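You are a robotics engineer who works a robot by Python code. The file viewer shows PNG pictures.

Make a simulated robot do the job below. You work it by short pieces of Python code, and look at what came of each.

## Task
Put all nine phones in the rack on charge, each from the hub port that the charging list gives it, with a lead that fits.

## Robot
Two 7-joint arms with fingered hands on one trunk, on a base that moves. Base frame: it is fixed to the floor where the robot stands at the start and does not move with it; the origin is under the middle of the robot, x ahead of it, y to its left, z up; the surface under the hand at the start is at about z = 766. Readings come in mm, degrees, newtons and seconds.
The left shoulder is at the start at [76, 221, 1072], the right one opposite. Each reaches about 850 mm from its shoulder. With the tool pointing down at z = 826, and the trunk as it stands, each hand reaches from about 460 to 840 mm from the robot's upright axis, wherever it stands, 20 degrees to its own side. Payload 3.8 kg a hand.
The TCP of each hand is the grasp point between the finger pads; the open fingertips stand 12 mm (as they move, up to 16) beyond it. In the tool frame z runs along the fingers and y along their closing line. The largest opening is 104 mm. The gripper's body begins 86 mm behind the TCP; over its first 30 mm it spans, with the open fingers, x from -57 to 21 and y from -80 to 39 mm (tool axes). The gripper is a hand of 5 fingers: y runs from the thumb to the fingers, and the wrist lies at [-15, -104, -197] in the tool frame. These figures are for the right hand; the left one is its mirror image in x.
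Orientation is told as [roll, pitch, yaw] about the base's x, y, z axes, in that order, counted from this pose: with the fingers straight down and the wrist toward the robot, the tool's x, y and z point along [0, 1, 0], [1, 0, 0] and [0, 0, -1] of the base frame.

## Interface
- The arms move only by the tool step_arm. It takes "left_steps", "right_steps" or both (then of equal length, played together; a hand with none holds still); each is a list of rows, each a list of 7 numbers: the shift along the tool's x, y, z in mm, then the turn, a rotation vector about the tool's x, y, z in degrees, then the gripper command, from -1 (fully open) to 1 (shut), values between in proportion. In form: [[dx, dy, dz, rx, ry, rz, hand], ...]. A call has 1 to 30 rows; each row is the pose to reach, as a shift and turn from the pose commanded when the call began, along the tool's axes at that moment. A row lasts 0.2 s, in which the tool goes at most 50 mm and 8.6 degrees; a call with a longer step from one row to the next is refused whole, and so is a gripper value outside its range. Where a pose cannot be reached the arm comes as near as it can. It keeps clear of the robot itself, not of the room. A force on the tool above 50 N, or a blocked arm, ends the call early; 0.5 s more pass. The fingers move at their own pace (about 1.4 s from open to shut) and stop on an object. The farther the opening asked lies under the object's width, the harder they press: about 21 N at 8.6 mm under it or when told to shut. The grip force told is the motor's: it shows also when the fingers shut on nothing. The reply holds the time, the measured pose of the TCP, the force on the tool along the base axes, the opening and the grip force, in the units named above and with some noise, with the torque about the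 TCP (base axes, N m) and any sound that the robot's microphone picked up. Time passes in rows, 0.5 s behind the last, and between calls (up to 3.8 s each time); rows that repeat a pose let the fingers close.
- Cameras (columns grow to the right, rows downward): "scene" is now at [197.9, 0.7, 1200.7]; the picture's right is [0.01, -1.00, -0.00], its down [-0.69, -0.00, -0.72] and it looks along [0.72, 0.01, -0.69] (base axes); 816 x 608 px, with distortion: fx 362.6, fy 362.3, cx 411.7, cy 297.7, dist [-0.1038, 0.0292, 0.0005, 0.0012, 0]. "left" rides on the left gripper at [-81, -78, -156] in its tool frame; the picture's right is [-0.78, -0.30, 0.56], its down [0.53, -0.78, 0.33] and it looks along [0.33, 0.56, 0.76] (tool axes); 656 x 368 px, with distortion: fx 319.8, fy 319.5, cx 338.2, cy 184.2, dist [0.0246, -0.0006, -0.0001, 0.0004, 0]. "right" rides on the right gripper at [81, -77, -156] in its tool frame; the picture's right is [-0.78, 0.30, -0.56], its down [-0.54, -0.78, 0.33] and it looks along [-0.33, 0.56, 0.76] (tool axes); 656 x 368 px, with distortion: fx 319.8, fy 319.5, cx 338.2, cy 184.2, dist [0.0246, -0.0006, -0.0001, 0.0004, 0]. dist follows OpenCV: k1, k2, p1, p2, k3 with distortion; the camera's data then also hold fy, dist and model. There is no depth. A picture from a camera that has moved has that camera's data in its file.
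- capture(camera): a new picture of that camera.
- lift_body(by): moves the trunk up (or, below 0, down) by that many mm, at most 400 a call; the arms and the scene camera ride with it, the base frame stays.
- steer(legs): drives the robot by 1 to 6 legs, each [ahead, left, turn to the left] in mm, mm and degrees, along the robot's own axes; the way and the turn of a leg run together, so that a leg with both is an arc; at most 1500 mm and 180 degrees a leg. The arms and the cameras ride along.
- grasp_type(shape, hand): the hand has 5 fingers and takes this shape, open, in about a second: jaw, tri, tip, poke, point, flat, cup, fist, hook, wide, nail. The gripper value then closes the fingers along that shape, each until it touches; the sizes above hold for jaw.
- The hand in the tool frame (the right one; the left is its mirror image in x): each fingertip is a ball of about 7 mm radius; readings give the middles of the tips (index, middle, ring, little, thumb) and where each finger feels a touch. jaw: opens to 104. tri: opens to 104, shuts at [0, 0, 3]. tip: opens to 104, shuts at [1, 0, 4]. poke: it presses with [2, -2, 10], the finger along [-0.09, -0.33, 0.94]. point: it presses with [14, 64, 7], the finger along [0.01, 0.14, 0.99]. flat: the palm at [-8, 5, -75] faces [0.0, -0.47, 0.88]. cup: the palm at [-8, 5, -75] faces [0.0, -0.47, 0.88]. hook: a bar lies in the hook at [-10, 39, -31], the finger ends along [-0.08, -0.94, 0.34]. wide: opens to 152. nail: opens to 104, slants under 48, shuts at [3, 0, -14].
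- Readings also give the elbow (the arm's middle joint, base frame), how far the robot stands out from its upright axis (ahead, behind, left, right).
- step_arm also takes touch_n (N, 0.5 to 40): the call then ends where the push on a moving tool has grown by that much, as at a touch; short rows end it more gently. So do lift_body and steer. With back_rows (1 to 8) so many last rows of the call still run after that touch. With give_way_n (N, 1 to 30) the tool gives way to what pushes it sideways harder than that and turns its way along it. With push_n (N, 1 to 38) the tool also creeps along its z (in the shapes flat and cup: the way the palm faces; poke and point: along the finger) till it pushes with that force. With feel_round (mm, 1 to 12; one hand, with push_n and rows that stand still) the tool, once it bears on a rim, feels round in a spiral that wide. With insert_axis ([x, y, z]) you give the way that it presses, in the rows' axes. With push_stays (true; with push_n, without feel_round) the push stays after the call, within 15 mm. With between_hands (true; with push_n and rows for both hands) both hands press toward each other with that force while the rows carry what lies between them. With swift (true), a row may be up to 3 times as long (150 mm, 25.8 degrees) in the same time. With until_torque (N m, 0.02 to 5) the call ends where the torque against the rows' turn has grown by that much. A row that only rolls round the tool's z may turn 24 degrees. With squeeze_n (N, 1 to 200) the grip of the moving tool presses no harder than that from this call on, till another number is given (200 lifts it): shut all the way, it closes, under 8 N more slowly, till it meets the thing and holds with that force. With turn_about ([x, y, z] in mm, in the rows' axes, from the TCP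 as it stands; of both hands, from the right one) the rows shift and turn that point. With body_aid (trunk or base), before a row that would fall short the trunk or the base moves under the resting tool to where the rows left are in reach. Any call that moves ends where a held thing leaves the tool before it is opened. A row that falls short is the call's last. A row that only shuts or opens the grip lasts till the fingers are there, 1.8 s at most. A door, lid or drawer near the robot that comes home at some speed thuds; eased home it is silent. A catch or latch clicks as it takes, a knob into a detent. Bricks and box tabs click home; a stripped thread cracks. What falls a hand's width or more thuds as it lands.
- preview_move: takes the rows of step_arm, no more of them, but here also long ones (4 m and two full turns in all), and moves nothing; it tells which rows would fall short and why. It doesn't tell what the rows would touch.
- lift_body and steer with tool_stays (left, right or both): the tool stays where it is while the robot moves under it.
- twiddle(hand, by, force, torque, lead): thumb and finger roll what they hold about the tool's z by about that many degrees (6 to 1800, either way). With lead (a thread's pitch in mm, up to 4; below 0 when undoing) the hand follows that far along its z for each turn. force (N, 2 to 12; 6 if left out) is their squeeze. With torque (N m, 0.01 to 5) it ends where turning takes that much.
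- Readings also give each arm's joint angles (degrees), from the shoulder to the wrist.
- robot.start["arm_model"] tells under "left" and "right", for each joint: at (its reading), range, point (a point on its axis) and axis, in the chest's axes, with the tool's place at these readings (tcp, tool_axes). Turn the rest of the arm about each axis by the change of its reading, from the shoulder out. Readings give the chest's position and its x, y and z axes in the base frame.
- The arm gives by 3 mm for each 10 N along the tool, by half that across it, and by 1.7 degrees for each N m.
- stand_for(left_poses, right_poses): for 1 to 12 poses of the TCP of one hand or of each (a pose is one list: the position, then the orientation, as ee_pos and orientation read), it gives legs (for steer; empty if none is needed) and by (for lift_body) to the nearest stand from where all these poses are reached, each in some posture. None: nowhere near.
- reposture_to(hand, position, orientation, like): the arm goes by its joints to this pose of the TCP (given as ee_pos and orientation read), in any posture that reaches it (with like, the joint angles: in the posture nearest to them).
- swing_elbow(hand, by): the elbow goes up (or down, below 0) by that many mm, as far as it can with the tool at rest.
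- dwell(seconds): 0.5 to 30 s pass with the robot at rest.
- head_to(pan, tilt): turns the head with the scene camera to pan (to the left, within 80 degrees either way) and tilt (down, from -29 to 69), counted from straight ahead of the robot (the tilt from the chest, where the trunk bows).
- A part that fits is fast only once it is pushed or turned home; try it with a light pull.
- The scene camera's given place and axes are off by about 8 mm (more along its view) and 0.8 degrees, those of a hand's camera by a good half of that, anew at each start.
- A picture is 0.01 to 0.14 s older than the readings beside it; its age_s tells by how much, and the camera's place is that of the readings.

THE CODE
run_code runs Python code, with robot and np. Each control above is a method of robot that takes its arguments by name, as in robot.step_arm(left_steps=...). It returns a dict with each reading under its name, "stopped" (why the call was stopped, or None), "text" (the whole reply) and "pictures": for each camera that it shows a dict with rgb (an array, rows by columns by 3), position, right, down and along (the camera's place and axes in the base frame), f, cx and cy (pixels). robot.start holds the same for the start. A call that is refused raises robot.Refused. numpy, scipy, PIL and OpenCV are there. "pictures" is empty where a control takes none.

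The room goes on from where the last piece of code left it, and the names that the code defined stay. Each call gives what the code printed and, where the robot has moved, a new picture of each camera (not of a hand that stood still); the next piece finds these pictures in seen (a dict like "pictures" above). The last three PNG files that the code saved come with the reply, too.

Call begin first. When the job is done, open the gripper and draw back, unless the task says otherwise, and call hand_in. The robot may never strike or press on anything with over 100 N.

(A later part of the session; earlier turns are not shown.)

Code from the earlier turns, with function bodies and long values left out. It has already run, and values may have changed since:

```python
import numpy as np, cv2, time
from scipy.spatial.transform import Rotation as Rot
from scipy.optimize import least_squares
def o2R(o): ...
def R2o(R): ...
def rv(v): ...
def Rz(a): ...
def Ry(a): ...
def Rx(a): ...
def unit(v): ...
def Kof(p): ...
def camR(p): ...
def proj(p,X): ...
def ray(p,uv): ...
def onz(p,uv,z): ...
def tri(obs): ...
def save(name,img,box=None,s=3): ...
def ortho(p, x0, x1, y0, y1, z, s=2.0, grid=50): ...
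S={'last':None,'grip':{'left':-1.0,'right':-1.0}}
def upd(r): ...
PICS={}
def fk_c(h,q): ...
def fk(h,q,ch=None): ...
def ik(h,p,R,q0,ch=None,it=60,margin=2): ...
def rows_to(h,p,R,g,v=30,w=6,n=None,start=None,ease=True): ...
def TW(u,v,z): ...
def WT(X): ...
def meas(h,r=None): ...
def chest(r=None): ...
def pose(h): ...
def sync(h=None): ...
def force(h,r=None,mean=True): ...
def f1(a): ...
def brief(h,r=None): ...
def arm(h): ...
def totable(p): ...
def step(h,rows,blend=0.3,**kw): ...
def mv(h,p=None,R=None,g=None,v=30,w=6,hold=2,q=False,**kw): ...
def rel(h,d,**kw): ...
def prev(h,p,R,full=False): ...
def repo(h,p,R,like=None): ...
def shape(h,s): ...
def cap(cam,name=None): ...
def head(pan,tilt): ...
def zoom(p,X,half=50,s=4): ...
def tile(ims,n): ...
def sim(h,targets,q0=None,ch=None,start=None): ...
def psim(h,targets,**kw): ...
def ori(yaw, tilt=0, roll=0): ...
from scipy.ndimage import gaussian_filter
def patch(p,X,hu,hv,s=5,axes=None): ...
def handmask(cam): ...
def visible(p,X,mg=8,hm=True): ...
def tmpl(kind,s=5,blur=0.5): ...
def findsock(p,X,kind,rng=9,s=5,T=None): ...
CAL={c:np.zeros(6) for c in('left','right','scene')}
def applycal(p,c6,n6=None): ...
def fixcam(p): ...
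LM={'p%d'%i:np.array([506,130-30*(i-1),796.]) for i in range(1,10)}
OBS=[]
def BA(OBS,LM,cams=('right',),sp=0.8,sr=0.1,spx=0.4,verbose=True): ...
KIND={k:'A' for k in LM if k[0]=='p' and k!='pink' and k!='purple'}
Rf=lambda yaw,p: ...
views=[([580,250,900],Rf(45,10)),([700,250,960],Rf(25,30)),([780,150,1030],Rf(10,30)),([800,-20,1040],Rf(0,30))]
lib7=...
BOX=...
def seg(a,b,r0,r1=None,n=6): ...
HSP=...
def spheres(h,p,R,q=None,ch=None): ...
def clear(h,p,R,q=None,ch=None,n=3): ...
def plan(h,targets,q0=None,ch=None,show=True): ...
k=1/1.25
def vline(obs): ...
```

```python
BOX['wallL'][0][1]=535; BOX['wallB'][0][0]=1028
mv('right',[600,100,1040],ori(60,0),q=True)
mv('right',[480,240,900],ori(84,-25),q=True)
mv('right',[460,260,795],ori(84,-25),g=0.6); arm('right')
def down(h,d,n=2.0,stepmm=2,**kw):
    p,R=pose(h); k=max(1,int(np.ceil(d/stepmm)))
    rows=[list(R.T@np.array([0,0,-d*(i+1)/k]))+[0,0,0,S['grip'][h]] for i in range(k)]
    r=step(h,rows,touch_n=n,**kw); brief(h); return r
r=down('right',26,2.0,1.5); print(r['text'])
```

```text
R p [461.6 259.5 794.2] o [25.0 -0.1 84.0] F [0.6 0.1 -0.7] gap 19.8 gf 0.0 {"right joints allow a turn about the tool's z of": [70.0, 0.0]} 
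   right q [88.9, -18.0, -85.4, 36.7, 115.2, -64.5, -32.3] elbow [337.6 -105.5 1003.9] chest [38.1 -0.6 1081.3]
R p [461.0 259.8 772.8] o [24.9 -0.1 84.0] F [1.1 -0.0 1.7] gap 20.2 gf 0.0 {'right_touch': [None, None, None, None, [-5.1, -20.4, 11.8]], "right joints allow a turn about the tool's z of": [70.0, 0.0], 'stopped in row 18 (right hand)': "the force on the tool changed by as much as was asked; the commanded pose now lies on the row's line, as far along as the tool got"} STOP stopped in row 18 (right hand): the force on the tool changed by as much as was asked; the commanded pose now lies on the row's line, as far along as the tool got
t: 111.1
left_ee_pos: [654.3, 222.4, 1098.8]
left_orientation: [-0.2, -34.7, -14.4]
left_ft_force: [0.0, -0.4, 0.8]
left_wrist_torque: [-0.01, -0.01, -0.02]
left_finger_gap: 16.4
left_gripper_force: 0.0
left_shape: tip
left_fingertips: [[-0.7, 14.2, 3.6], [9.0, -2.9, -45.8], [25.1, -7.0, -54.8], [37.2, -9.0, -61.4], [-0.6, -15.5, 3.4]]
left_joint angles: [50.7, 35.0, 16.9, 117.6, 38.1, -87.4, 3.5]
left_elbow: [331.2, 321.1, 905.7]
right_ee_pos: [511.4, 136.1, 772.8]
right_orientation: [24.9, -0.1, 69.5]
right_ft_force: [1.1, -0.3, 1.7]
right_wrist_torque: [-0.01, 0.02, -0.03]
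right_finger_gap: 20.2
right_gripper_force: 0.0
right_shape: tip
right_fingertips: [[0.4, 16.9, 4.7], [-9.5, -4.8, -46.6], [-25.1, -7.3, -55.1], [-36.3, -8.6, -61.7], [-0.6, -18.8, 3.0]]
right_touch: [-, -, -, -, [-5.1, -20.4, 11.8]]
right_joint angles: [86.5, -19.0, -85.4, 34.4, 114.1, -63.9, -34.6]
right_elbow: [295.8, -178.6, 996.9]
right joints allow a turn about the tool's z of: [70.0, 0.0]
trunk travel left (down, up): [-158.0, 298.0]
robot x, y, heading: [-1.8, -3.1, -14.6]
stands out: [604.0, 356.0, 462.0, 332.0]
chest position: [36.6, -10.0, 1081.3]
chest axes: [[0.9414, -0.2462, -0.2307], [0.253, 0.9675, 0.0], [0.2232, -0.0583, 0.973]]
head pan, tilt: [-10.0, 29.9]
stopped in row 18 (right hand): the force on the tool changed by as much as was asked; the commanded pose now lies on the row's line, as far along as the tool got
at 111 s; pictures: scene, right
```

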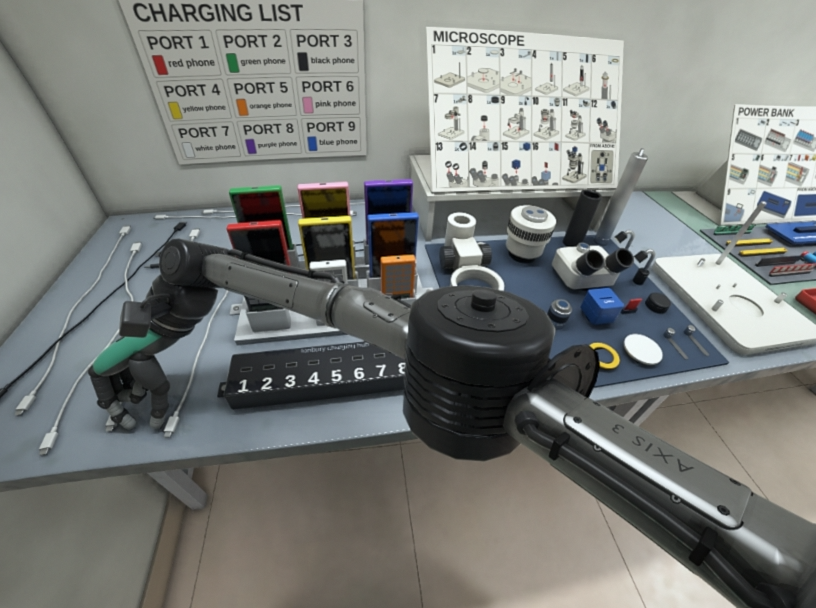

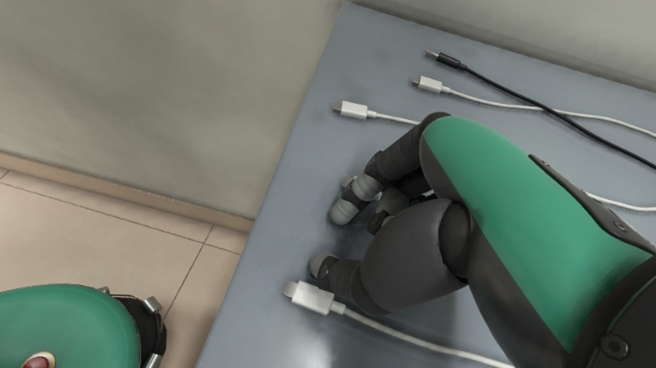

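```python
c0=cap('right','t0')
rel('right',[0,0,25],q=True); c1=cap('right','t1')
lib8 = r'''
from scipy.ndimage import map_coordinates
from scipy.optimize import minimize
# plug frame: origin = middle of the body, x toward the tip, y across the width, z across the thickness
DIM={'C':dict(L=20,W=11.5,H=6.5,sl=6.7,sw=8.3,sh=2.5,rl=7.5,rr=2.6),'A':dict(L=22,W=16,H=8,sl=12,sw=12,sh=4.5,rl=7.5,rr=2.7),'B':dict(L=20,W=8,H=8,sl=9.5,sw=4,sh=4,rl=7.5,rr=2.6)}
def parts(kind,D=None):
    d=D or DIM[kind]; L=d['L']; t='cyl' if kind=='B' else 'box'
    return [(t,-L/2,L/2,d['W']/2,d['H']/2),(t,L/2,L/2+d['sl'],d['sw']/2,d['sh']/2),('cyl',-L/2-d['rl'],-L/2,d['rr'],d['rr'])]
def plug_edges(kind,eye,D=None,ds=1.0):
    P=parts(kind,D); pts=[];tan=[];pid=[]
    def add(a,b,i):
        a=np.array(a,float);b=np.array(b,float); n=max(2,int(np.linalg.norm(b-a)/ds)); t=(np.arange(n)+.5)/n
        pts.append(a+(b-a)*t[:,None]); tan.append(np.tile(unit(b-a),(n,1))); pid.append(np.full(n,i))
    for i,(t,x0,x1,hy,hz) in enumerate(P):
        if t=='box':
            for sy in(-1,1):
                for sz in(-1,1): add([x0,sy*hy,sz*hz],[x1,sy*hy,sz*hz],i)
            for x in((x0,x1) if i==0 else (x1,)):
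                for s in(-1,1): add([x,s*hy,-hz],[x,s*hy,hz],i); add([x,-hy,s*hz],[x,hy,s*hz],i)
        else:
            e=unit([0,eye[1],eye[2]]); nn=np.array([0,-e[2],e[1]])
            for s in(-1,1): add(np.array([x0,0,0])+s*hy*nn,np.array([x1,0,0])+s*hy*nn,i)
            for x in ((x0,x1) if i==0 else (x1,) if i==1 else (x0,)):
                a=np.arange(16)*np.pi/8; pts.append(np.c_[np.full(16,x),hy*np.cos(a),hy*np.sin(a)]); tan.append(np.c_[np.zeros(16),-np.sin(a),np.cos(a)]); pid.append(np.full(16,i))
    pts=np.vstack(pts); tan=np.vstack(tan); pid=np.concatenate(pid)
    d=eye-pts; d/=np.linalg.norm(d,axis=1)[:,None]; vis=np.ones(len(pts),bool)
    for s in(0.6,1.5,3,5,8,12,18):
        Q=pts+d*s
        for t,x0,x1,hy,hz in P:
            ins=(Q[:,0]>x0+.02)&(Q[:,0]<x1-.02)&((abs(Q[:,1])<hy-.02)&(abs(Q[:,2])<hz-.02) if t=='box' else np.hypot(Q[:,1],Q[:,2])<hy-.05)
            vis&=~ins
    return pts[vis],tan[vis],pid[vis]
def occl(p,W,occ):
    if occ is None: return np.ones(len(W),bool)
    d=p['position']-W; L=np.linalg.norm(d,axis=1); d=d/L[:,None]
    v=occ[None,:,:3]-W[:,None]; t=(v*d[:,None]).sum(2); dist=np.linalg.norm(v-t[...,None]*d[:,None],axis=2)
    return ~((dist<occ[None,:,3])&(t>0)&(t<L[:,None]-25)).any(1)
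def grads(p,sig):
    key=('g',sig)
    if key not in p:
        g=np.sqrt(p['rgb'].astype(np.float32)+4)*16; p[key]=(gaussian_filter(g,(sig,sig,0),order=(0,1,0))*sig,gaussian_filter(g,(sig,sig,0),order=(1,0,0))*sig)
    return p[key]
def escore(p,W,T,sig):
    uv=proj(p,W); t2=proj(p,W+T*0.5)-uv; ln=np.linalg.norm(t2,axis=1); n=np.c_[-t2[:,1],t2[:,0]]/(ln[:,None]+1e-9)
    gx,gy=grads(p,sig); mx,my=uv[:,0:1].astype(np.float32),uv[:,1:2].astype(np.float32)
    co=[uv[:,1],uv[:,0]]
    g=np.stack([map_coordinates(gx[...,c],co,order=1)*n[:,0]+map_coordinates(gy[...,c],co,order=1)*n[:,1] for c in range(3)],1)
    m=np.sqrt((g*g).mean(1)); return (np.log1p(m/3)*ln).sum()/ln.sum()*len(W)
def fitplug(kind,views,c,R,free='xyzabc',sigs=(2.0,1.2,0.7),D=None,prior=None,frame=None):
    # views: list of (picture, occluder spheres or None); free: shifts x y z in the frame, turns a b c about the plug's axes
    c=np.array(c,float); idx=['xyzabc'.index(ch) for ch in free]; F=np.eye(3) if frame is None else frame; c00,R00=c.copy(),R.copy()
    for sig in sigs:
        E=[]
        for p,occ in views:
            pts,tan,pid=plug_edges(kind,R.T@(p['position']-c),D); k=occl(p,pts@R.T+c,occ); E.append((p,pts[k],tan[k]))
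        def un(x):
            y=np.zeros(6); y[idx]=x; return c+F@y[:3],R@rv(y[3:]*4)
        def f(x):
            cc,RR=un(x); s=-sum(escore(p,pts@RR.T+cc,tan@RR.T,sig) for p,pts,tan in E if len(pts))
            if prior is not None: s+=(np.r_[F.T@(cc-c00),np.degrees(Rot.from_matrix(R00.T@RR).as_rotvec())]**2/np.array(prior,float)**2).sum()
            return s
        n=len(idx); s=minimize(f,np.zeros(n),method='Nelder-Mead',options=dict(initial_simplex=np.vstack([np.zeros(n),np.eye(n)*sig*0.6]),xatol=0.03,fatol=0.02,maxfev=500))
        c,R=un(s.x)
    return c,R,-s.fun/max(1,sum(len(e[1]) for e in E))
def overlay(p,kind,c,R,half=36,s=7,occ=None,D=None,marks=(),at=None):
    at=c if at is None else at
    im=zoom(p,at,half,s).copy(); u0=proj(p,at)
    pts,tan,pid=plug_edges(kind,R.T@(p['position']-c),D,ds=1.0); W=pts@R.T+c; W=W[occl(p,W,occ)]
    if len(W):
        for u in np.atleast_2d((proj(p,W)-u0+half)*s): cv2.circle(im,(int(round(u[0])),int(round(u[1]))),1,(255,0,0),-1)
    for m in marks:
        u=(proj(p,m)-u0+half)*s; cv2.drawMarker(im,(int(u[0]),int(u[1])),(0,255,0),0,9,1)
    return im
'''
open('lib8.py','w').write(lib8); exec(lib8)
vs=[(PICS[n],None) for n in ['v7','v6','s4','t1']]
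c,R,sc=fitplug('C',vs,[456,222,767],Rz(174),free='xyzc'); print(c,Rot.from_matrix(R).as_euler('xyz',degrees=True),sc)
save('a.png',tile([overlay(p,'C',c,R,32,6) for p,_ in vs],4),s=1)
```

```text
[460.06 227.47 752.92] [  0.     0.   173.65] 0.9952273717363511
at 113 s; pictures: scene, right, a.png
```

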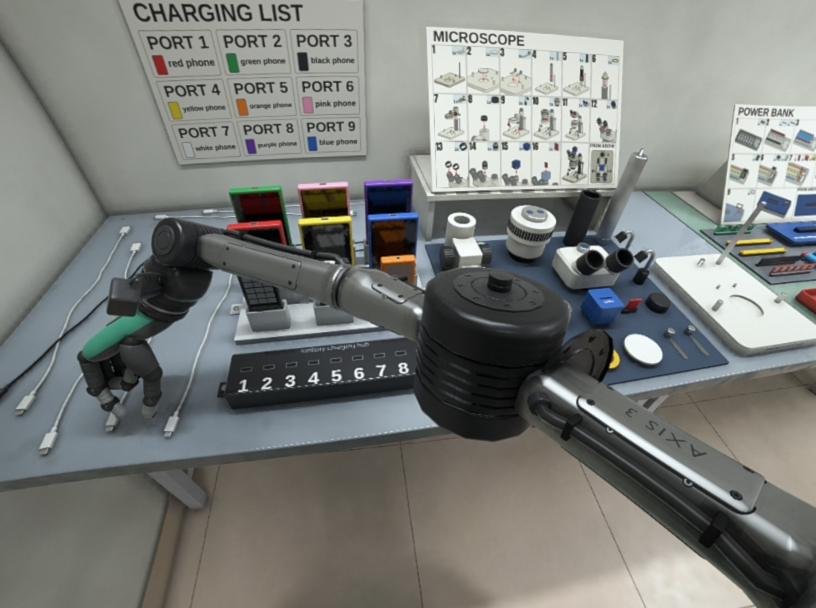

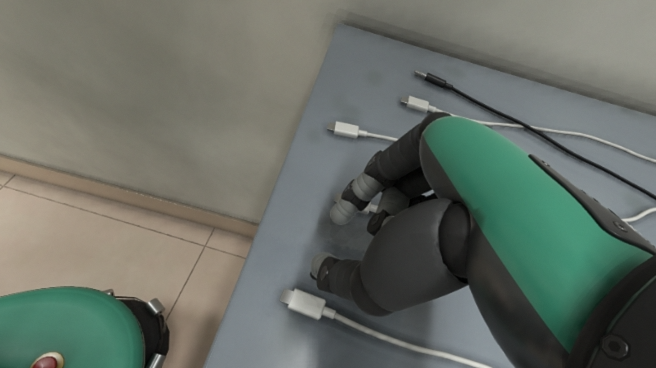

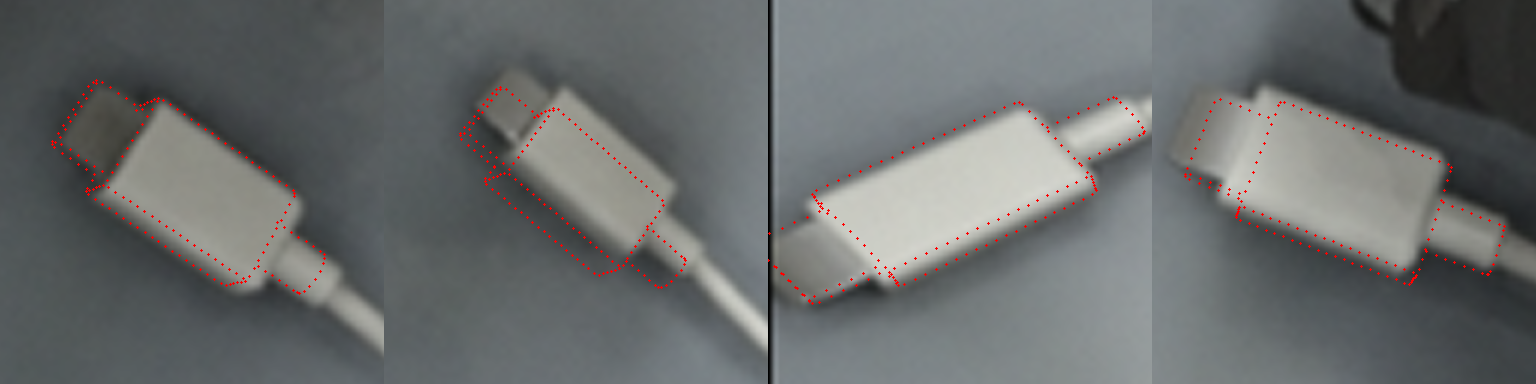

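```python
def unz(p,c,xy,half,s): return proj(p,c)-half+np.array(xy)/s
pp=[p for p,_ in vs]
pts={'FL':[(163,98),(179,88),(42,203),(110,85)],'RL':[(303,200),(294,185),(254,102),(297,158)]}
for k,l in pts.items(): print(k,tri([(p,unz(p,c,xy,32,6)) for p,xy in zip(pp,l)]))
ims=[]
for z in [761,763,765]:
  for p,_ in vs:
    cc,RR,sc=fitplug('C',[(p,None)],onz(p,proj(p,[458,224,763]),z),Rz(174),free='xyc',sigs=(1.5,0.8)); print(z,cc,round(sc,2))
    if z==763: ims.append(overlay(p,'C',cc,RR,32,6))
save('a.png',tile(ims,4),s=1)
```

```text
FL (array([448.73, 232.41, 763.52]), [0.8791711011093398, 1.5618261221114966, 3.660092303626665, 1.8445384700978213])
RL (array([469.3 , 230.63, 762.56]), [1.413342343749327, 2.0136574084182848, 2.227620112376501, 1.0355104018768584])
761 [458.59 224.86 761.  ] 1.4
761 [457.55 227.11 761.  ] 1.29
761 [458.64 224.37 761.  ] 1.25
761 [458.18 226.59 761.  ] 1.49
763 [457.98 224.3  763.  ] 1.38
763 [456.89 226.18 763.  ] 1.27
763 [458.44 223.66 763.  ] 1.23
763 [458.07 226.16 763.  ] 1.49
765 [457.43 223.7  765.  ] 1.35
765 [456.25 225.26 765.  ] 1.25
765 [458.31 222.97 765.  ] 1.2
765 [457.86 225.72 765.  ] 1.49
at 113 s; pictures: a.png
```

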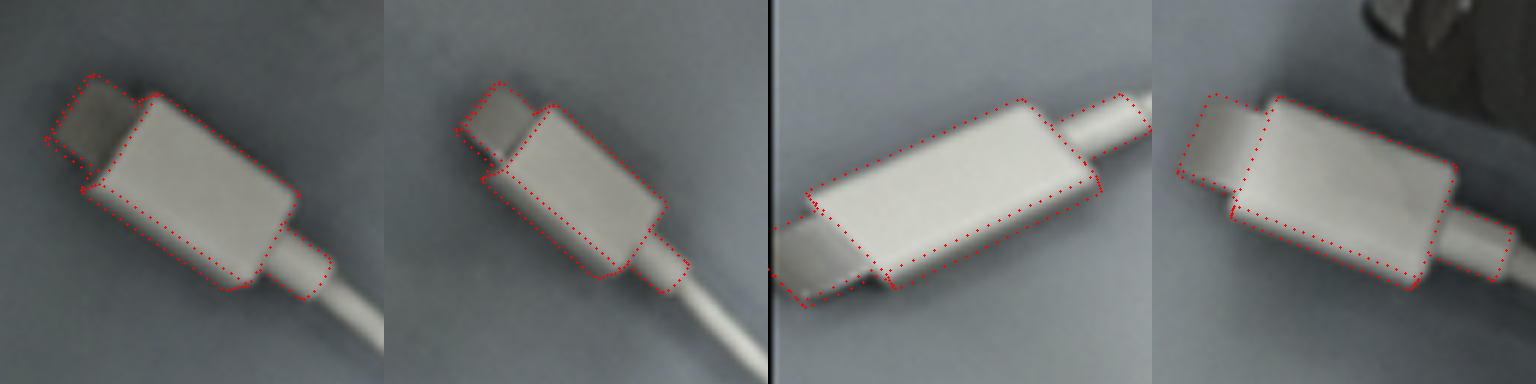

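```python
lib9 = r'''
def camtool(h):
    L=[(p['tR'].T@(p['raw']['position']-p['tp']),p['tR'].T@camR(p['raw'])) for p in PICS.values() if p['cam']==h and 'tp' in p]
    t=np.mean([l[0] for l in L],0); R=Rot.from_matrix([l[1] for l in L]).mean().as_matrix()
    return t+R@CAL[h][:3],R@rv(CAL[h][3:])
CT={h:camtool(h) for h in('left','right')}
def intool(p):
    q={k:v for k,v in p.items()}; t,R=CT[p['cam']]; q['position']=t; q['right'],q['down'],q['along']=R.T; return q
def toolpose(p):
    # best estimate of the tool pose when a hand picture was taken: mean of camera-derived, measured and commanded
    h=p['cam']; t,R=CT[h]; R1=camR(p)@R.T; p1=p['position']-R1@t
    Rm=Rot.from_matrix([R1,p['tR']]).mean().as_matrix(); return 0.6*p1+0.4*p['tp'],Rm
def inworld(p):
    q={k:v for k,v in p.items()}; t,R=CT[p['cam']]; tp,tR=toolpose(p); q['position']=tp+tR@t; q['right'],q['down'],q['along']=(tR@R).T; return q
def tips(h,r=None):
    a=np.array((r or S['last'])[h+'_fingertips'],float); return a[0],a[4]
def fingocc(h,r=None,shape=None):
    r=r or S['last']; i,t=tips(h,r); sh=r[h+'_shape']
    if sh=='nail': di,dt=np.array([0,18,-9.]),np.array([-1,-22,1.])
    else: di,dt=np.array([0,12,-16.]),np.array([0,-13,-16.])
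    return np.vstack([seg(i,i+di,7.3,8,4),seg(t,t+dt,7.3,8.5,4),seg(t+dt,[0,-46,-45],9,13,5),seg([0,-46,-45],[0,-35,-85],14,21,5)])
def gopen(w): return float(np.clip(1-2*w/104.,-1,1))
ZT=760.5
'''
open('lib9.py','w').write(lib9); exec(lib9); print(CT['right'])
shape('right','nail')
R=ori(83.7,-25); PT=np.array([3,0,-14.5])
tgt=np.array([458,225.5,ZT+4])
mv('right',tgt+[0,0,22]-R@PT,R,g=0.55,hold=4)
c=cap('right','t2'); w=inworld(c)
cc,RR,sc=fitplug('C',[(w,None)],[458,225.5,ZT+3.3],Rz(174),free='xyc',sigs=(1.5,0.8)); print(cc,Rot.from_matrix(RR).as_euler('xyz',degrees=True),sc)
tp,tR=toolpose(c); i,t=tips('right'); print(i,t)
save('a.png',overlay(w,'C',cc,RR,60,6,marks=[tp+tR@i,tp+tR@t],at=tp+tR@[0,0,0]),s=1)
```

```text
(array([  78.24,  -79.89, -151.68]), array([[-0.77, -0.53, -0.34],
       [ 0.29, -0.78,  0.55],
       [-0.56,  0.33,  0.76]]))
R p [454.2 225.0 770.4] o [24.9 0.0 83.6] F [-0.0 -0.2 0.1] gap 25.9 gf 9.6 {"right joints allow a turn about the tool's z of": [90.0, -20.0]} 
[456.27 223.41 763.8 ] [  0.     0.   173.66] 1.2516968675849092
[  1.7  18.7 -15. ] [  2.  -20.9 -14.5]
at 115 s; pictures: scene, right, a.png
```

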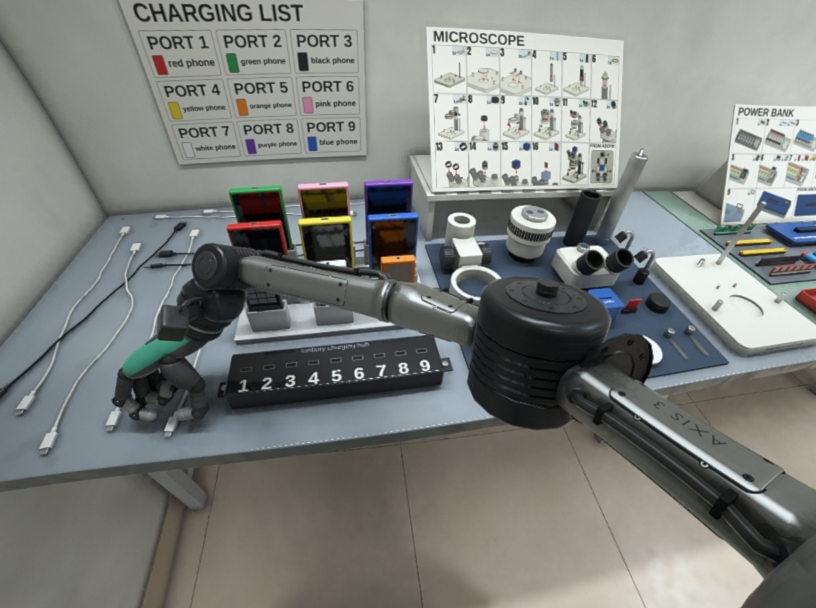

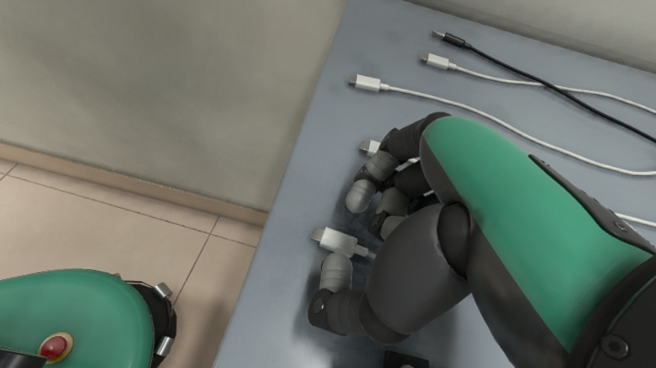

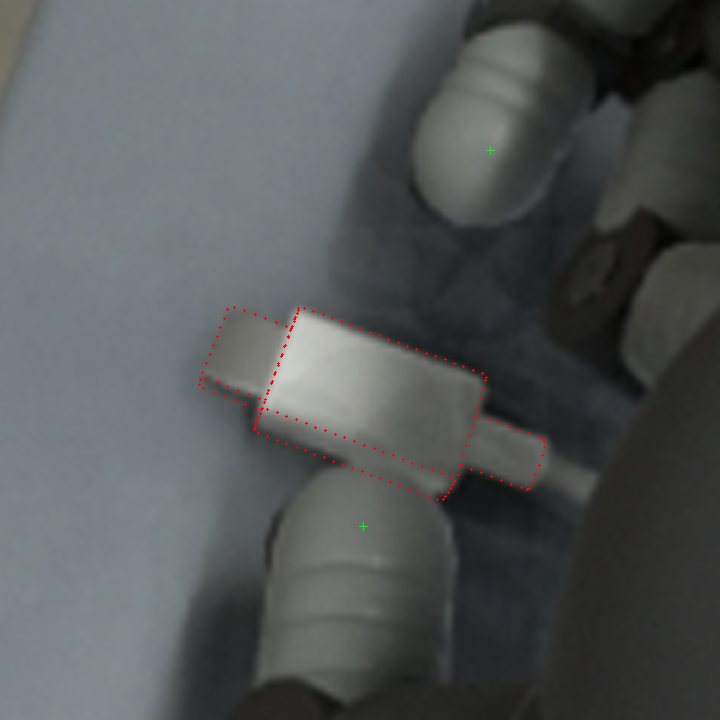

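```python
mid=tp+tR@np.array([2.5,-0.7,-14.7]); d=cc-mid; d[2]=0; print(d)
rel('right',d+[0,0,-8],q=True)
r=down('right',18,2.5,1.0)
c=cap('right','t3'); w=inworld(c); tp,tR=toolpose(c); i,t=tips('right'); print(i,t,tp+tR@i,tp+tR@t)
c2,R2,sc=fitplug('C',[(w,None)],cc,RR,free='xyc',sigs=(1.5,0.8)); print(c2,sc)
s=cap('scene')
save('a.png',np.hstack([overlay(w,'C',c2,R2,50,6,marks=[tp+tR@i,tp+tR@t]),zoom(s,c2,50,6)]),s=1)
```

```text
[-1.24  0.23  0.  ]
R p [453.5 226.2 753.2] o [24.8 0.0 83.6] F [0.4 0.1 1.3] gap 23.7 gf 0.0 {'right_touch': [None, None, None, None, [-1.8, -21.7, -7.6]], "right joints allow a turn about the tool's z of": [90.0, -20.0], 'stopped in row 12 (right hand)': "the force on the tool changed by as much as was asked; the commanded pose now lies on the row's line, as far along as the tool got"} STOP stopped in row 12 (right hand): the force on the tool changed by as much as was asked; the commanded pose now lies on the row's line, as far along as the tool got
[  3.3  19.4 -13.8] [  1.6 -19.2 -15.8] [458.44 245.65 767.31] [456.51 207.02 768.37]
[456.18 222.94 763.8 ] 1.3332790054604144
at 119 s; pictures: scene, right, a.png
```

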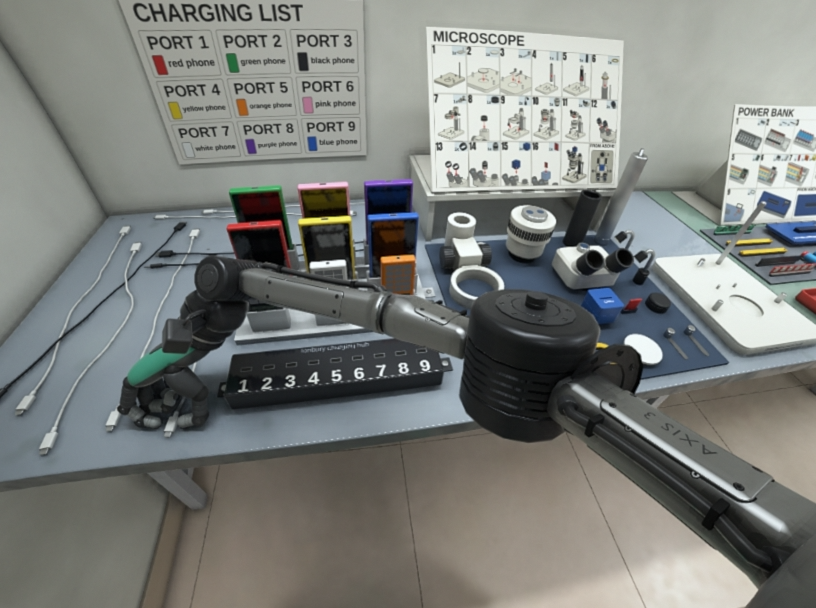

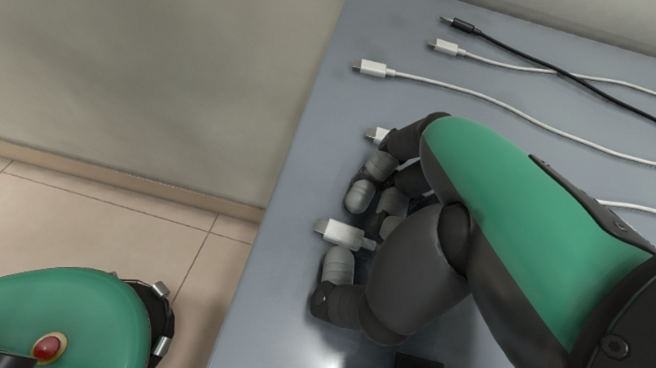

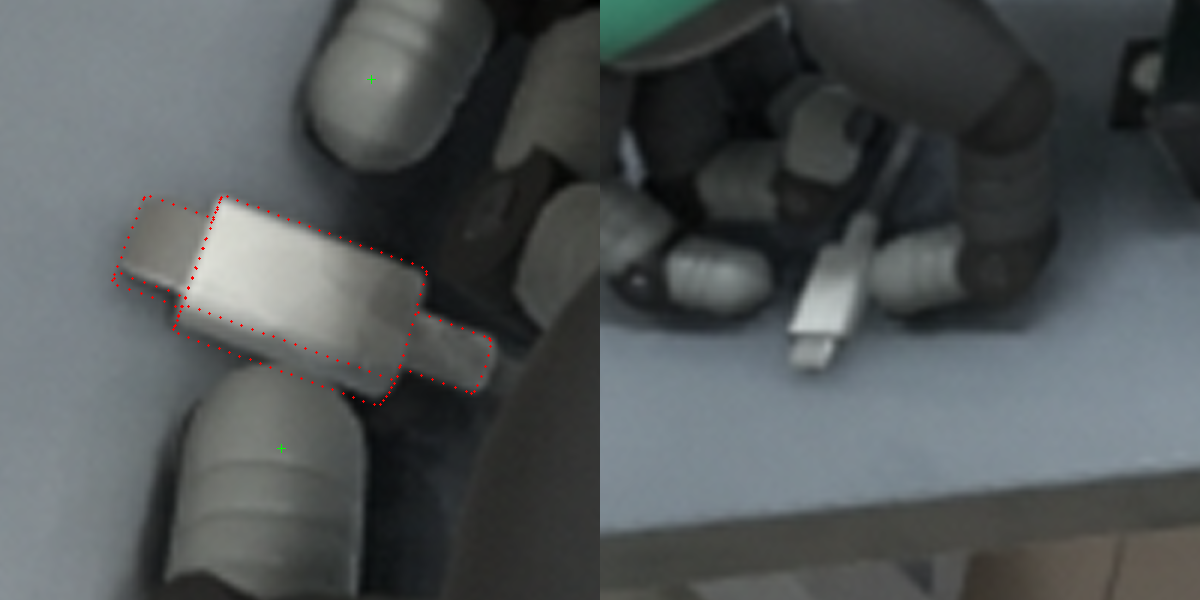

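```python
rel('right',[-0.5,-2,0],q=True,hold=1)
p,R=pose('right'); dn=[float(x) for x in R.T@np.array([0,0,-1.])]
g=S['grip']['right']
try:
    r=step('right',[[0,0,0,0,0,0,g]]*3,push_n=3,insert_axis=dn); brief('right')
    r=step('right',[[0,0,0,0,0,0,1]]*6,push_n=3,insert_axis=dn,squeeze_n=5); brief('right'); print(tips('right'))
except robot.Refused as e: print(e)
c=cap('right','t4'); s=cap('scene'); a=np.hstack([zoom(intool(c),[3,0,-14],45,5),zoom(s,cc,45,5)])
r=rel('right',[0,0,24],v=8); print(tips('right'))
c=cap('right','t5'); s=cap('scene'); b=np.hstack([zoom(intool(c),[3,0,-14],45,5),zoom(s,cc+[0,0,20],45,5)])
save('a.png',np.hstack([a,b]),s=1)
```

```text
R p [452.4 225.2 754.0] o [24.8 0.0 83.6] F [-0.2 0.2 2.3] gap 24.5 gf 0.1 {'right_touch': [None, None, None, None, [-1.7, -22.7, -7.8]], "right joints allow a turn about the tool's z of": [90.0, -20.0]} 
R p [453.0 225.2 753.9] o [24.9 0.0 83.6] F [-0.0 -0.0 2.6] gap 6.2 gf 5.1 {'right_touch': [[2.4, 3.7, -8.7], None, None, None, [2.1, -8.1, -9.6]], "right joints allow a turn about the tool's z of": [90.0, -20.0]} 
(array([  3.4,   9.1, -14.1]), array([  3.6, -13.3, -14.7]))
R p [452.6 226.3 776.7] o [24.9 0.0 83.6] F [0.0 -0.1 -0.1] gap 6.2 gf 3.1 {'right_touch': [[2.1, 2.9, -9.7], None, None, None, [1.2, -8.2, -8.1]], "right joints allow a turn about the tool's z of": [90.0, -20.0]} 
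(array([  3.4,   9.1, -14.1]), array([  3.6, -13.3, -14.7]))
at 124 s; pictures: scene, right, a.png
```

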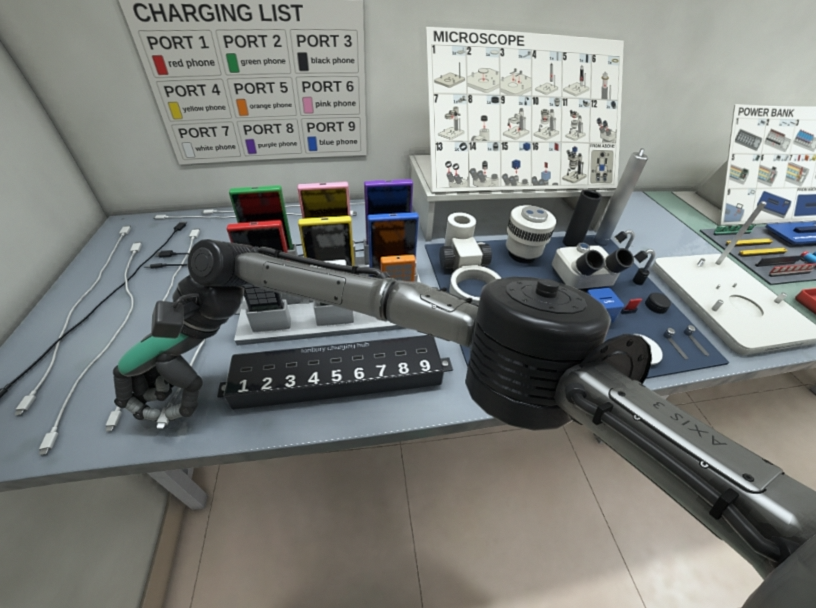

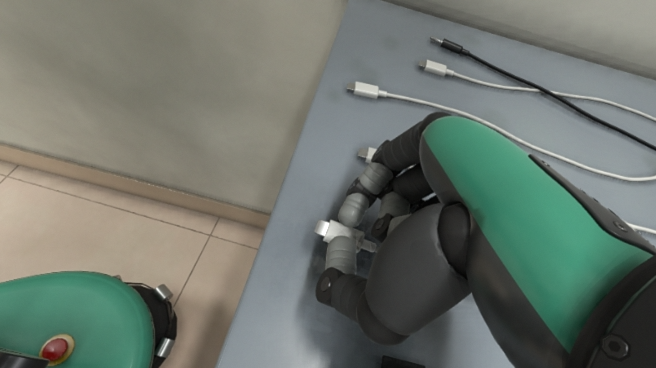

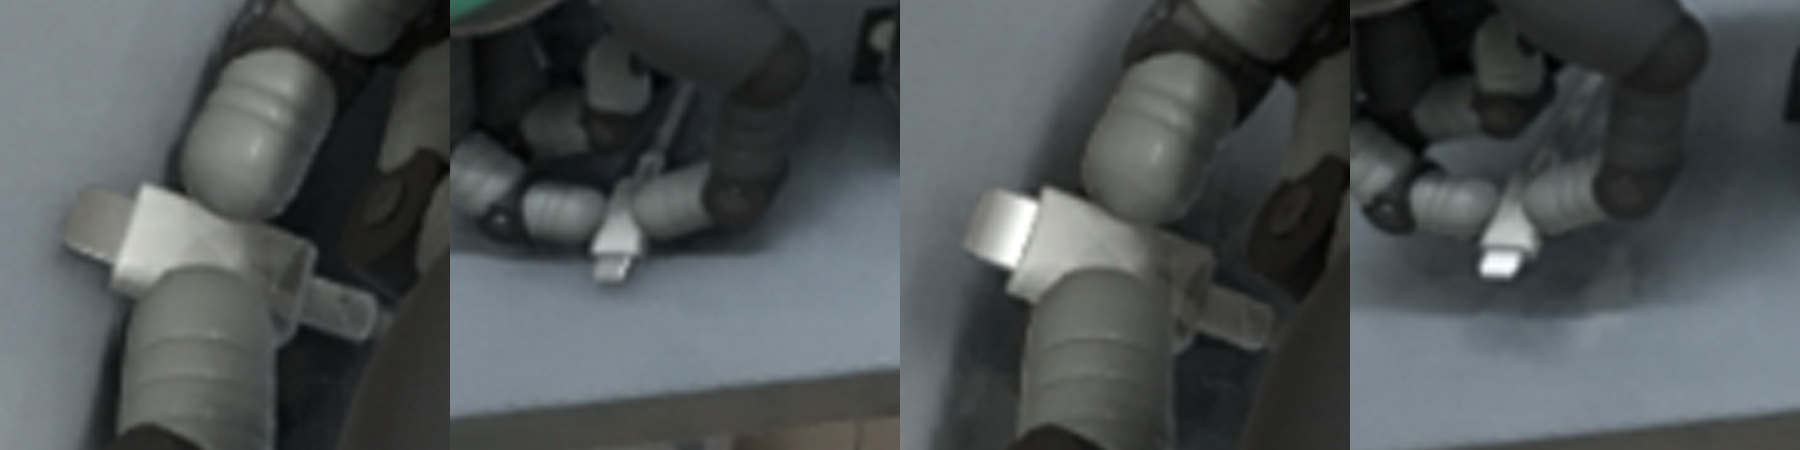

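```python
def inhand(h,kind,c,R,free='xyzabc',show=True,prior=(3,3,2,8,15,8),pic=None):
    p=intool(pic or cap(h)); occ=fingocc(h,p['rd'])
    c,R,sc=fitplug(kind,[(p,occ)],c,R,free=free,sigs=(1.6,1.0,0.7),prior=prior)
    print('in hand c',f1(c),'axis',R[:,0],'width',R[:,1],'theta %.1f'%np.degrees(np.arctan2(abs(R[0,0]),R[2,0])),'sc %.2f'%sc)
    return c,R,overlay(p,kind,c,R,36,6,occ)
w=inworld(PICS['t4']); tp,tR=toolpose(PICS['t4'])
ch=tR.T@(c2-tp)+[0,0,0]; Rh=tR.T@R2; print(ch,Rh)
ch[1]=-2.5
ims=[]
a,b,im=inhand('right','C',ch,Rh,pic=PICS['t4']); ims.append(im)
a,b,im=inhand('right','C',a,b,pic=PICS['t5']); ims.append(im)
for sq in [12,200]:
    r=step('right',[[0,0,0,0,0,0,1]]*5,squeeze_n=sq); brief('right'); print(tips('right'))
    a,b,im=inhand('right','C',a,b); ims.append(im)
save('a.png',tile(ims,4),s=1)
```

```text
[  1.09  -1.87 -10.87] [[ 0.91 -0.01  0.42]
 [-0.01 -1.    0.  ]
 [ 0.42 -0.   -0.91]]
in hand c [1.7 -4.4 -12.1] axis [ 0.89 -0.02  0.46] width [ 0.05 -0.99 -0.13] theta 62.4 sc 1.25
in hand c [0.8 -4.2 -10.9] axis [0.88 0.02 0.47] width [ 0.13 -0.97 -0.2 ] theta 62.1 sc 1.21
R p [452.6 226.4 776.7] o [24.9 0.0 83.6] F [0.2 0.1 0.2] gap 5.3 gf 5.7 {'right_touch': [[3.2, 3.7, -9.7], None, None, None, [3.0, -8.1, -8.2]], "right joints allow a turn about the tool's z of": [90.0, -20.0]} 
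(array([  3.7,   9. , -13.6]), array([  3.6, -13.3, -14.7]))
in hand c [0.5 -3.5 -10.1] axis [0.83 0.04 0.55] width [ 0.09 -0.99 -0.06] theta 56.6 sc 1.24
R p [452.6 226.4 776.7] o [24.9 0.0 83.6] F [0.0 -0.3 0.1] gap 4.5 gf 9.4 {'right_touch': [[1.2, 3.1, -9.3], None, None, None, [0.7, -7.9, -8.5]], "right joints allow a turn about the tool's z of": [90.0, -20.0]} 
(array([  4.5,   8.2, -13. ]), array([  2. , -13.1, -15.8]))
in hand c [-0.2 -3.5 -9.6] axis [0.83 0.07 0.55] width [ 0.07 -1.    0.02] theta 56.7 sc 1.34
at 126 s; pictures: scene, a.png
```

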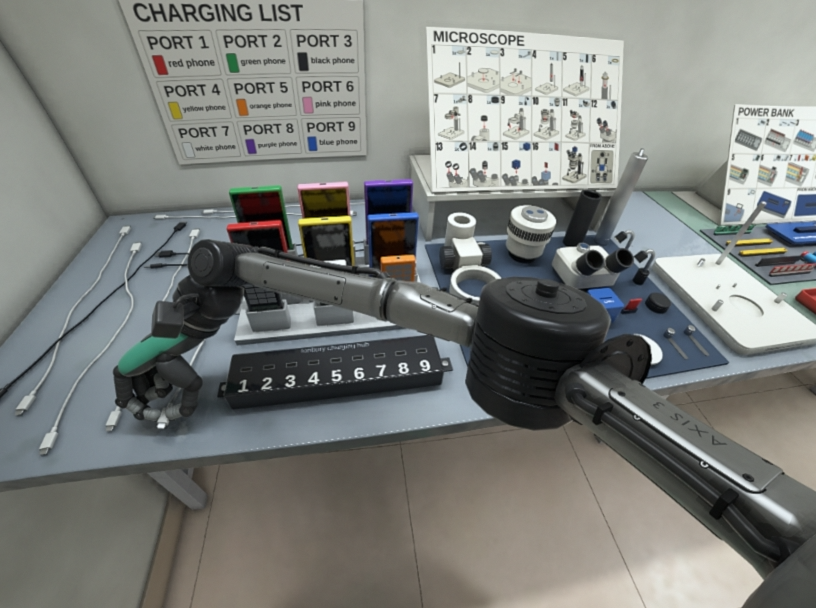

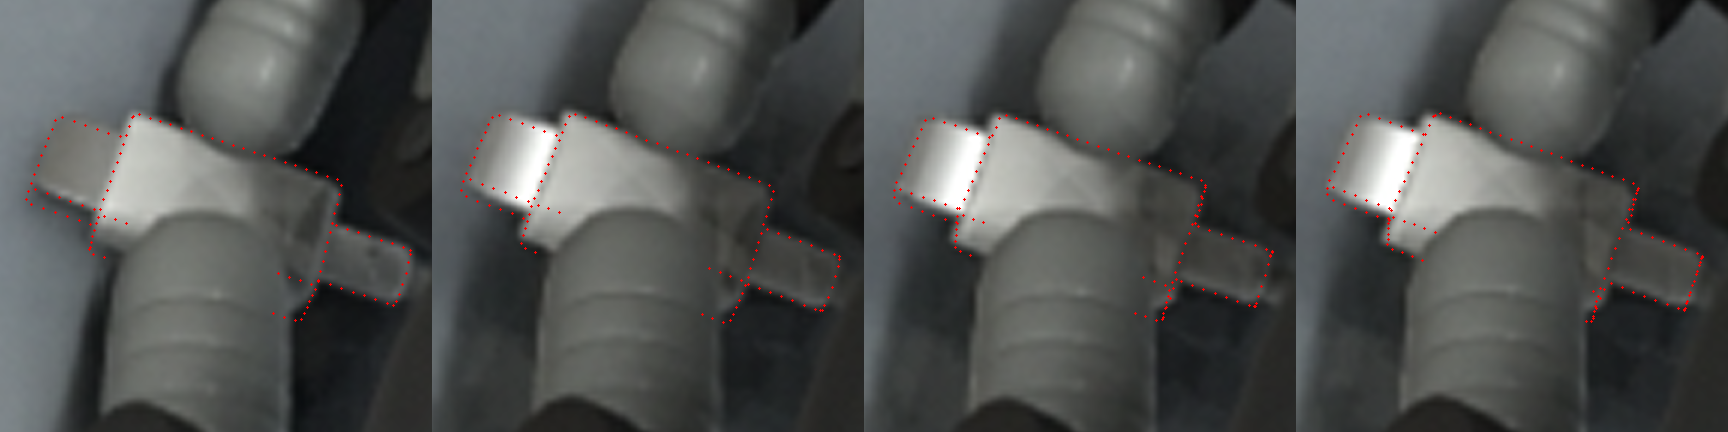

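```python
def calcam(p,keys=None,rng=12,thr=0.6,rot_only=False):
    q=applycal(p,CAL[p['cam']]); obs=[]
    for it in range(2):
        obs=[]
        for k in keys or LM:
            if not visible(q,LM[k],10): continue
            T=tmpl(KIND[k],5,blur=0.9) if p['cam']!='right' else None
            Y,sc=findsock(q,LM[k],KIND[k],rng=(rng if KIND[k]=='A' else 3) if it==0 else 2.5,T=T)
            if sc>thr and (it or KIND[k]=='A'): obs.append((k,proj(q,Y),sc))
        if len(obs)<3: return None,obs
        Xs=np.array([LM[o[0]] for o in obs]); U=np.array([o[1] for o in obs])
        s=least_squares(lambda x:np.r_[(proj(applycal(p,x),Xs)-U).ravel()/0.3,(x-CAL[p['cam']])/[8,8,12,1,1,1]],CAL[p['cam']],loss='soft_l1')
        q=applycal(p,s.x)
    return s.x,obs
for n in ['start_scene','sc1','h-14_5','h-50_35','h0_69']:
    x,obs=calcam(PICS[n]); print(n,x,[(o[0],round(o[2],2)) for o in obs])
    if x is not None:
        for o in obs: OBS.append((n,o[0],o[1]))
plan('right',[([470,226,860],ori(84,-25)),([500,230,900],ori(90,20)),([540,230,900],ori(90,60))])
```

```text
start_scene None [('p8', 0.66), ('p9', 0.63)]
sc1 [ 3.19  2.59  1.12 -0.22  1.05  0.37] [('p1', 0.89), ('p2', 0.91), ('p3', 0.89), ('p4', 0.89), ('p5', 0.89), ('p6', 0.86), ('p7', 0.87), ('p8', 0.89), ('p9', 0.87), ('green', 0.91), ('yellow', 0.82), ('pink', 0.69), ('blue', 0.74), ('purple', 0.91), ('white', 0.93), ('orange', 0.95)]
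h-14_5 [ 4.47  3.53  3.16 -0.33  1.04  0.41] [('p1', 0.93), ('p2', 0.93), ('p3', 0.93), ('p4', 0.95), ('p5', 0.95), ('p6', 0.92), ('p7', 0.94), ('p8', 0.92), ('p9', 0.9), ('red', 0.8), ('green', 0.81), ('yellow', 0.89), ('pink', 0.91), ('blue', 0.95), ('white', 0.98), ('orange', 0.98)]
h-50_35 [ 0.82  2.96  0.98 -0.22  1.02  0.32] [('p1', 0.91), ('p2', 0.89), ('p3', 0.91), ('p4', 0.87), ('p5', 0.9), ('p6', 0.9), ('p7', 0.91), ('p8', 0.91), ('p9', 0.89), ('red', 0.87), ('yellow', 0.83), ('pink', 0.86), ('blue', 0.85), ('white', 0.92), ('orange', 0.86)]
h0_69 None []
[470.0 226.0 860.0] q [ 93  -8 -80  51 113 -69 -24] e0/0 el [ 357 -151 1027] index-table:42 thumb-hub:43 thumb-table:43
[500.0 230.0 900.0] q [108   0 -92  82  82 -49 -10] e0/0 el [ 367 -194 1097] palm-black:88 thumb-hub:88 wrist-black:92
[540.0 230.0 900.0] q [ 110    0 -105   95   23  -50   20] e0/0 el [ 367 -192 1098] thumb-black:96 thumb-rack:99 thumb-hub:115
at 126 s; pictures: none, as the robot has not moved
```

```python
CAL['scene']=np.array([2.8,3.0,1.7,-0.26,1.04,0.37])
head(20,30)
ims=[]
for p,R in [([470,226,860],ori(84,-25)),([500,230,900],ori(90,20)),([540,230,900],ori(90,60))]:
    mv('right',p,R,v=15,w=4); a,b,im=inhand('right','C',a,b); ims.append(im)
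s=cap('scene','t6'); tp,tR=meas('right')
ims.append(overlay(s,'C',tp+tR@a,tR@b,27,8))
save('a.png',tile(ims,4),s=1)
```

```text
R p [469.6 227.3 860.0] o [25.2 0.1 84.1] F [0.3 0.3 -0.1] gap 4.5 gf 9.1 {'right_touch': [[1.6, 3.0, -8.6], None, None, None, [2.3, -8.5, -8.5]], "right joints allow a turn about the tool's z of": [90.0, -20.0]} 
in hand c [-0.7 -2.7 -8.3] axis [0.85 0.05 0.52] width [-0.07 -0.98  0.21] theta 58.3 sc 1.25
R p [499.4 228.4 900.3] o [-19.7 0.1 90.1] F [0.4 -0.0 -0.7] gap 4.5 gf 9.6 {'right_touch': [[1.3, 3.5, -9.6], None, None, None, [1.1, -7.9, -7.3]], "right joints allow a turn about the tool's z of": [110.0, -50.0]} 
in hand c [-1.1 -2.0 -6.3] axis [0.89 0.02 0.46] width [-0.13 -0.95  0.28] theta 62.5 sc 1.21
R p [540.1 230.8 899.4] o [-59.9 -0.0 89.8] F [0.1 0.4 0.1] gap 4.4 gf 9.3 {'right_touch': [[0.3, 2.8, -9.2], None, None, None, [1.1, -8.2, -8.0]], "right joints allow a turn about the tool's z of": [100.0, -80.0]} 
in hand c [-1.6 -1.4 -5.7] axis [0.86 0.04 0.51] width [-0.18 -0.91  0.37] theta 59.5 sc 1.33
at 135 s; pictures: scene, right, a.png
```

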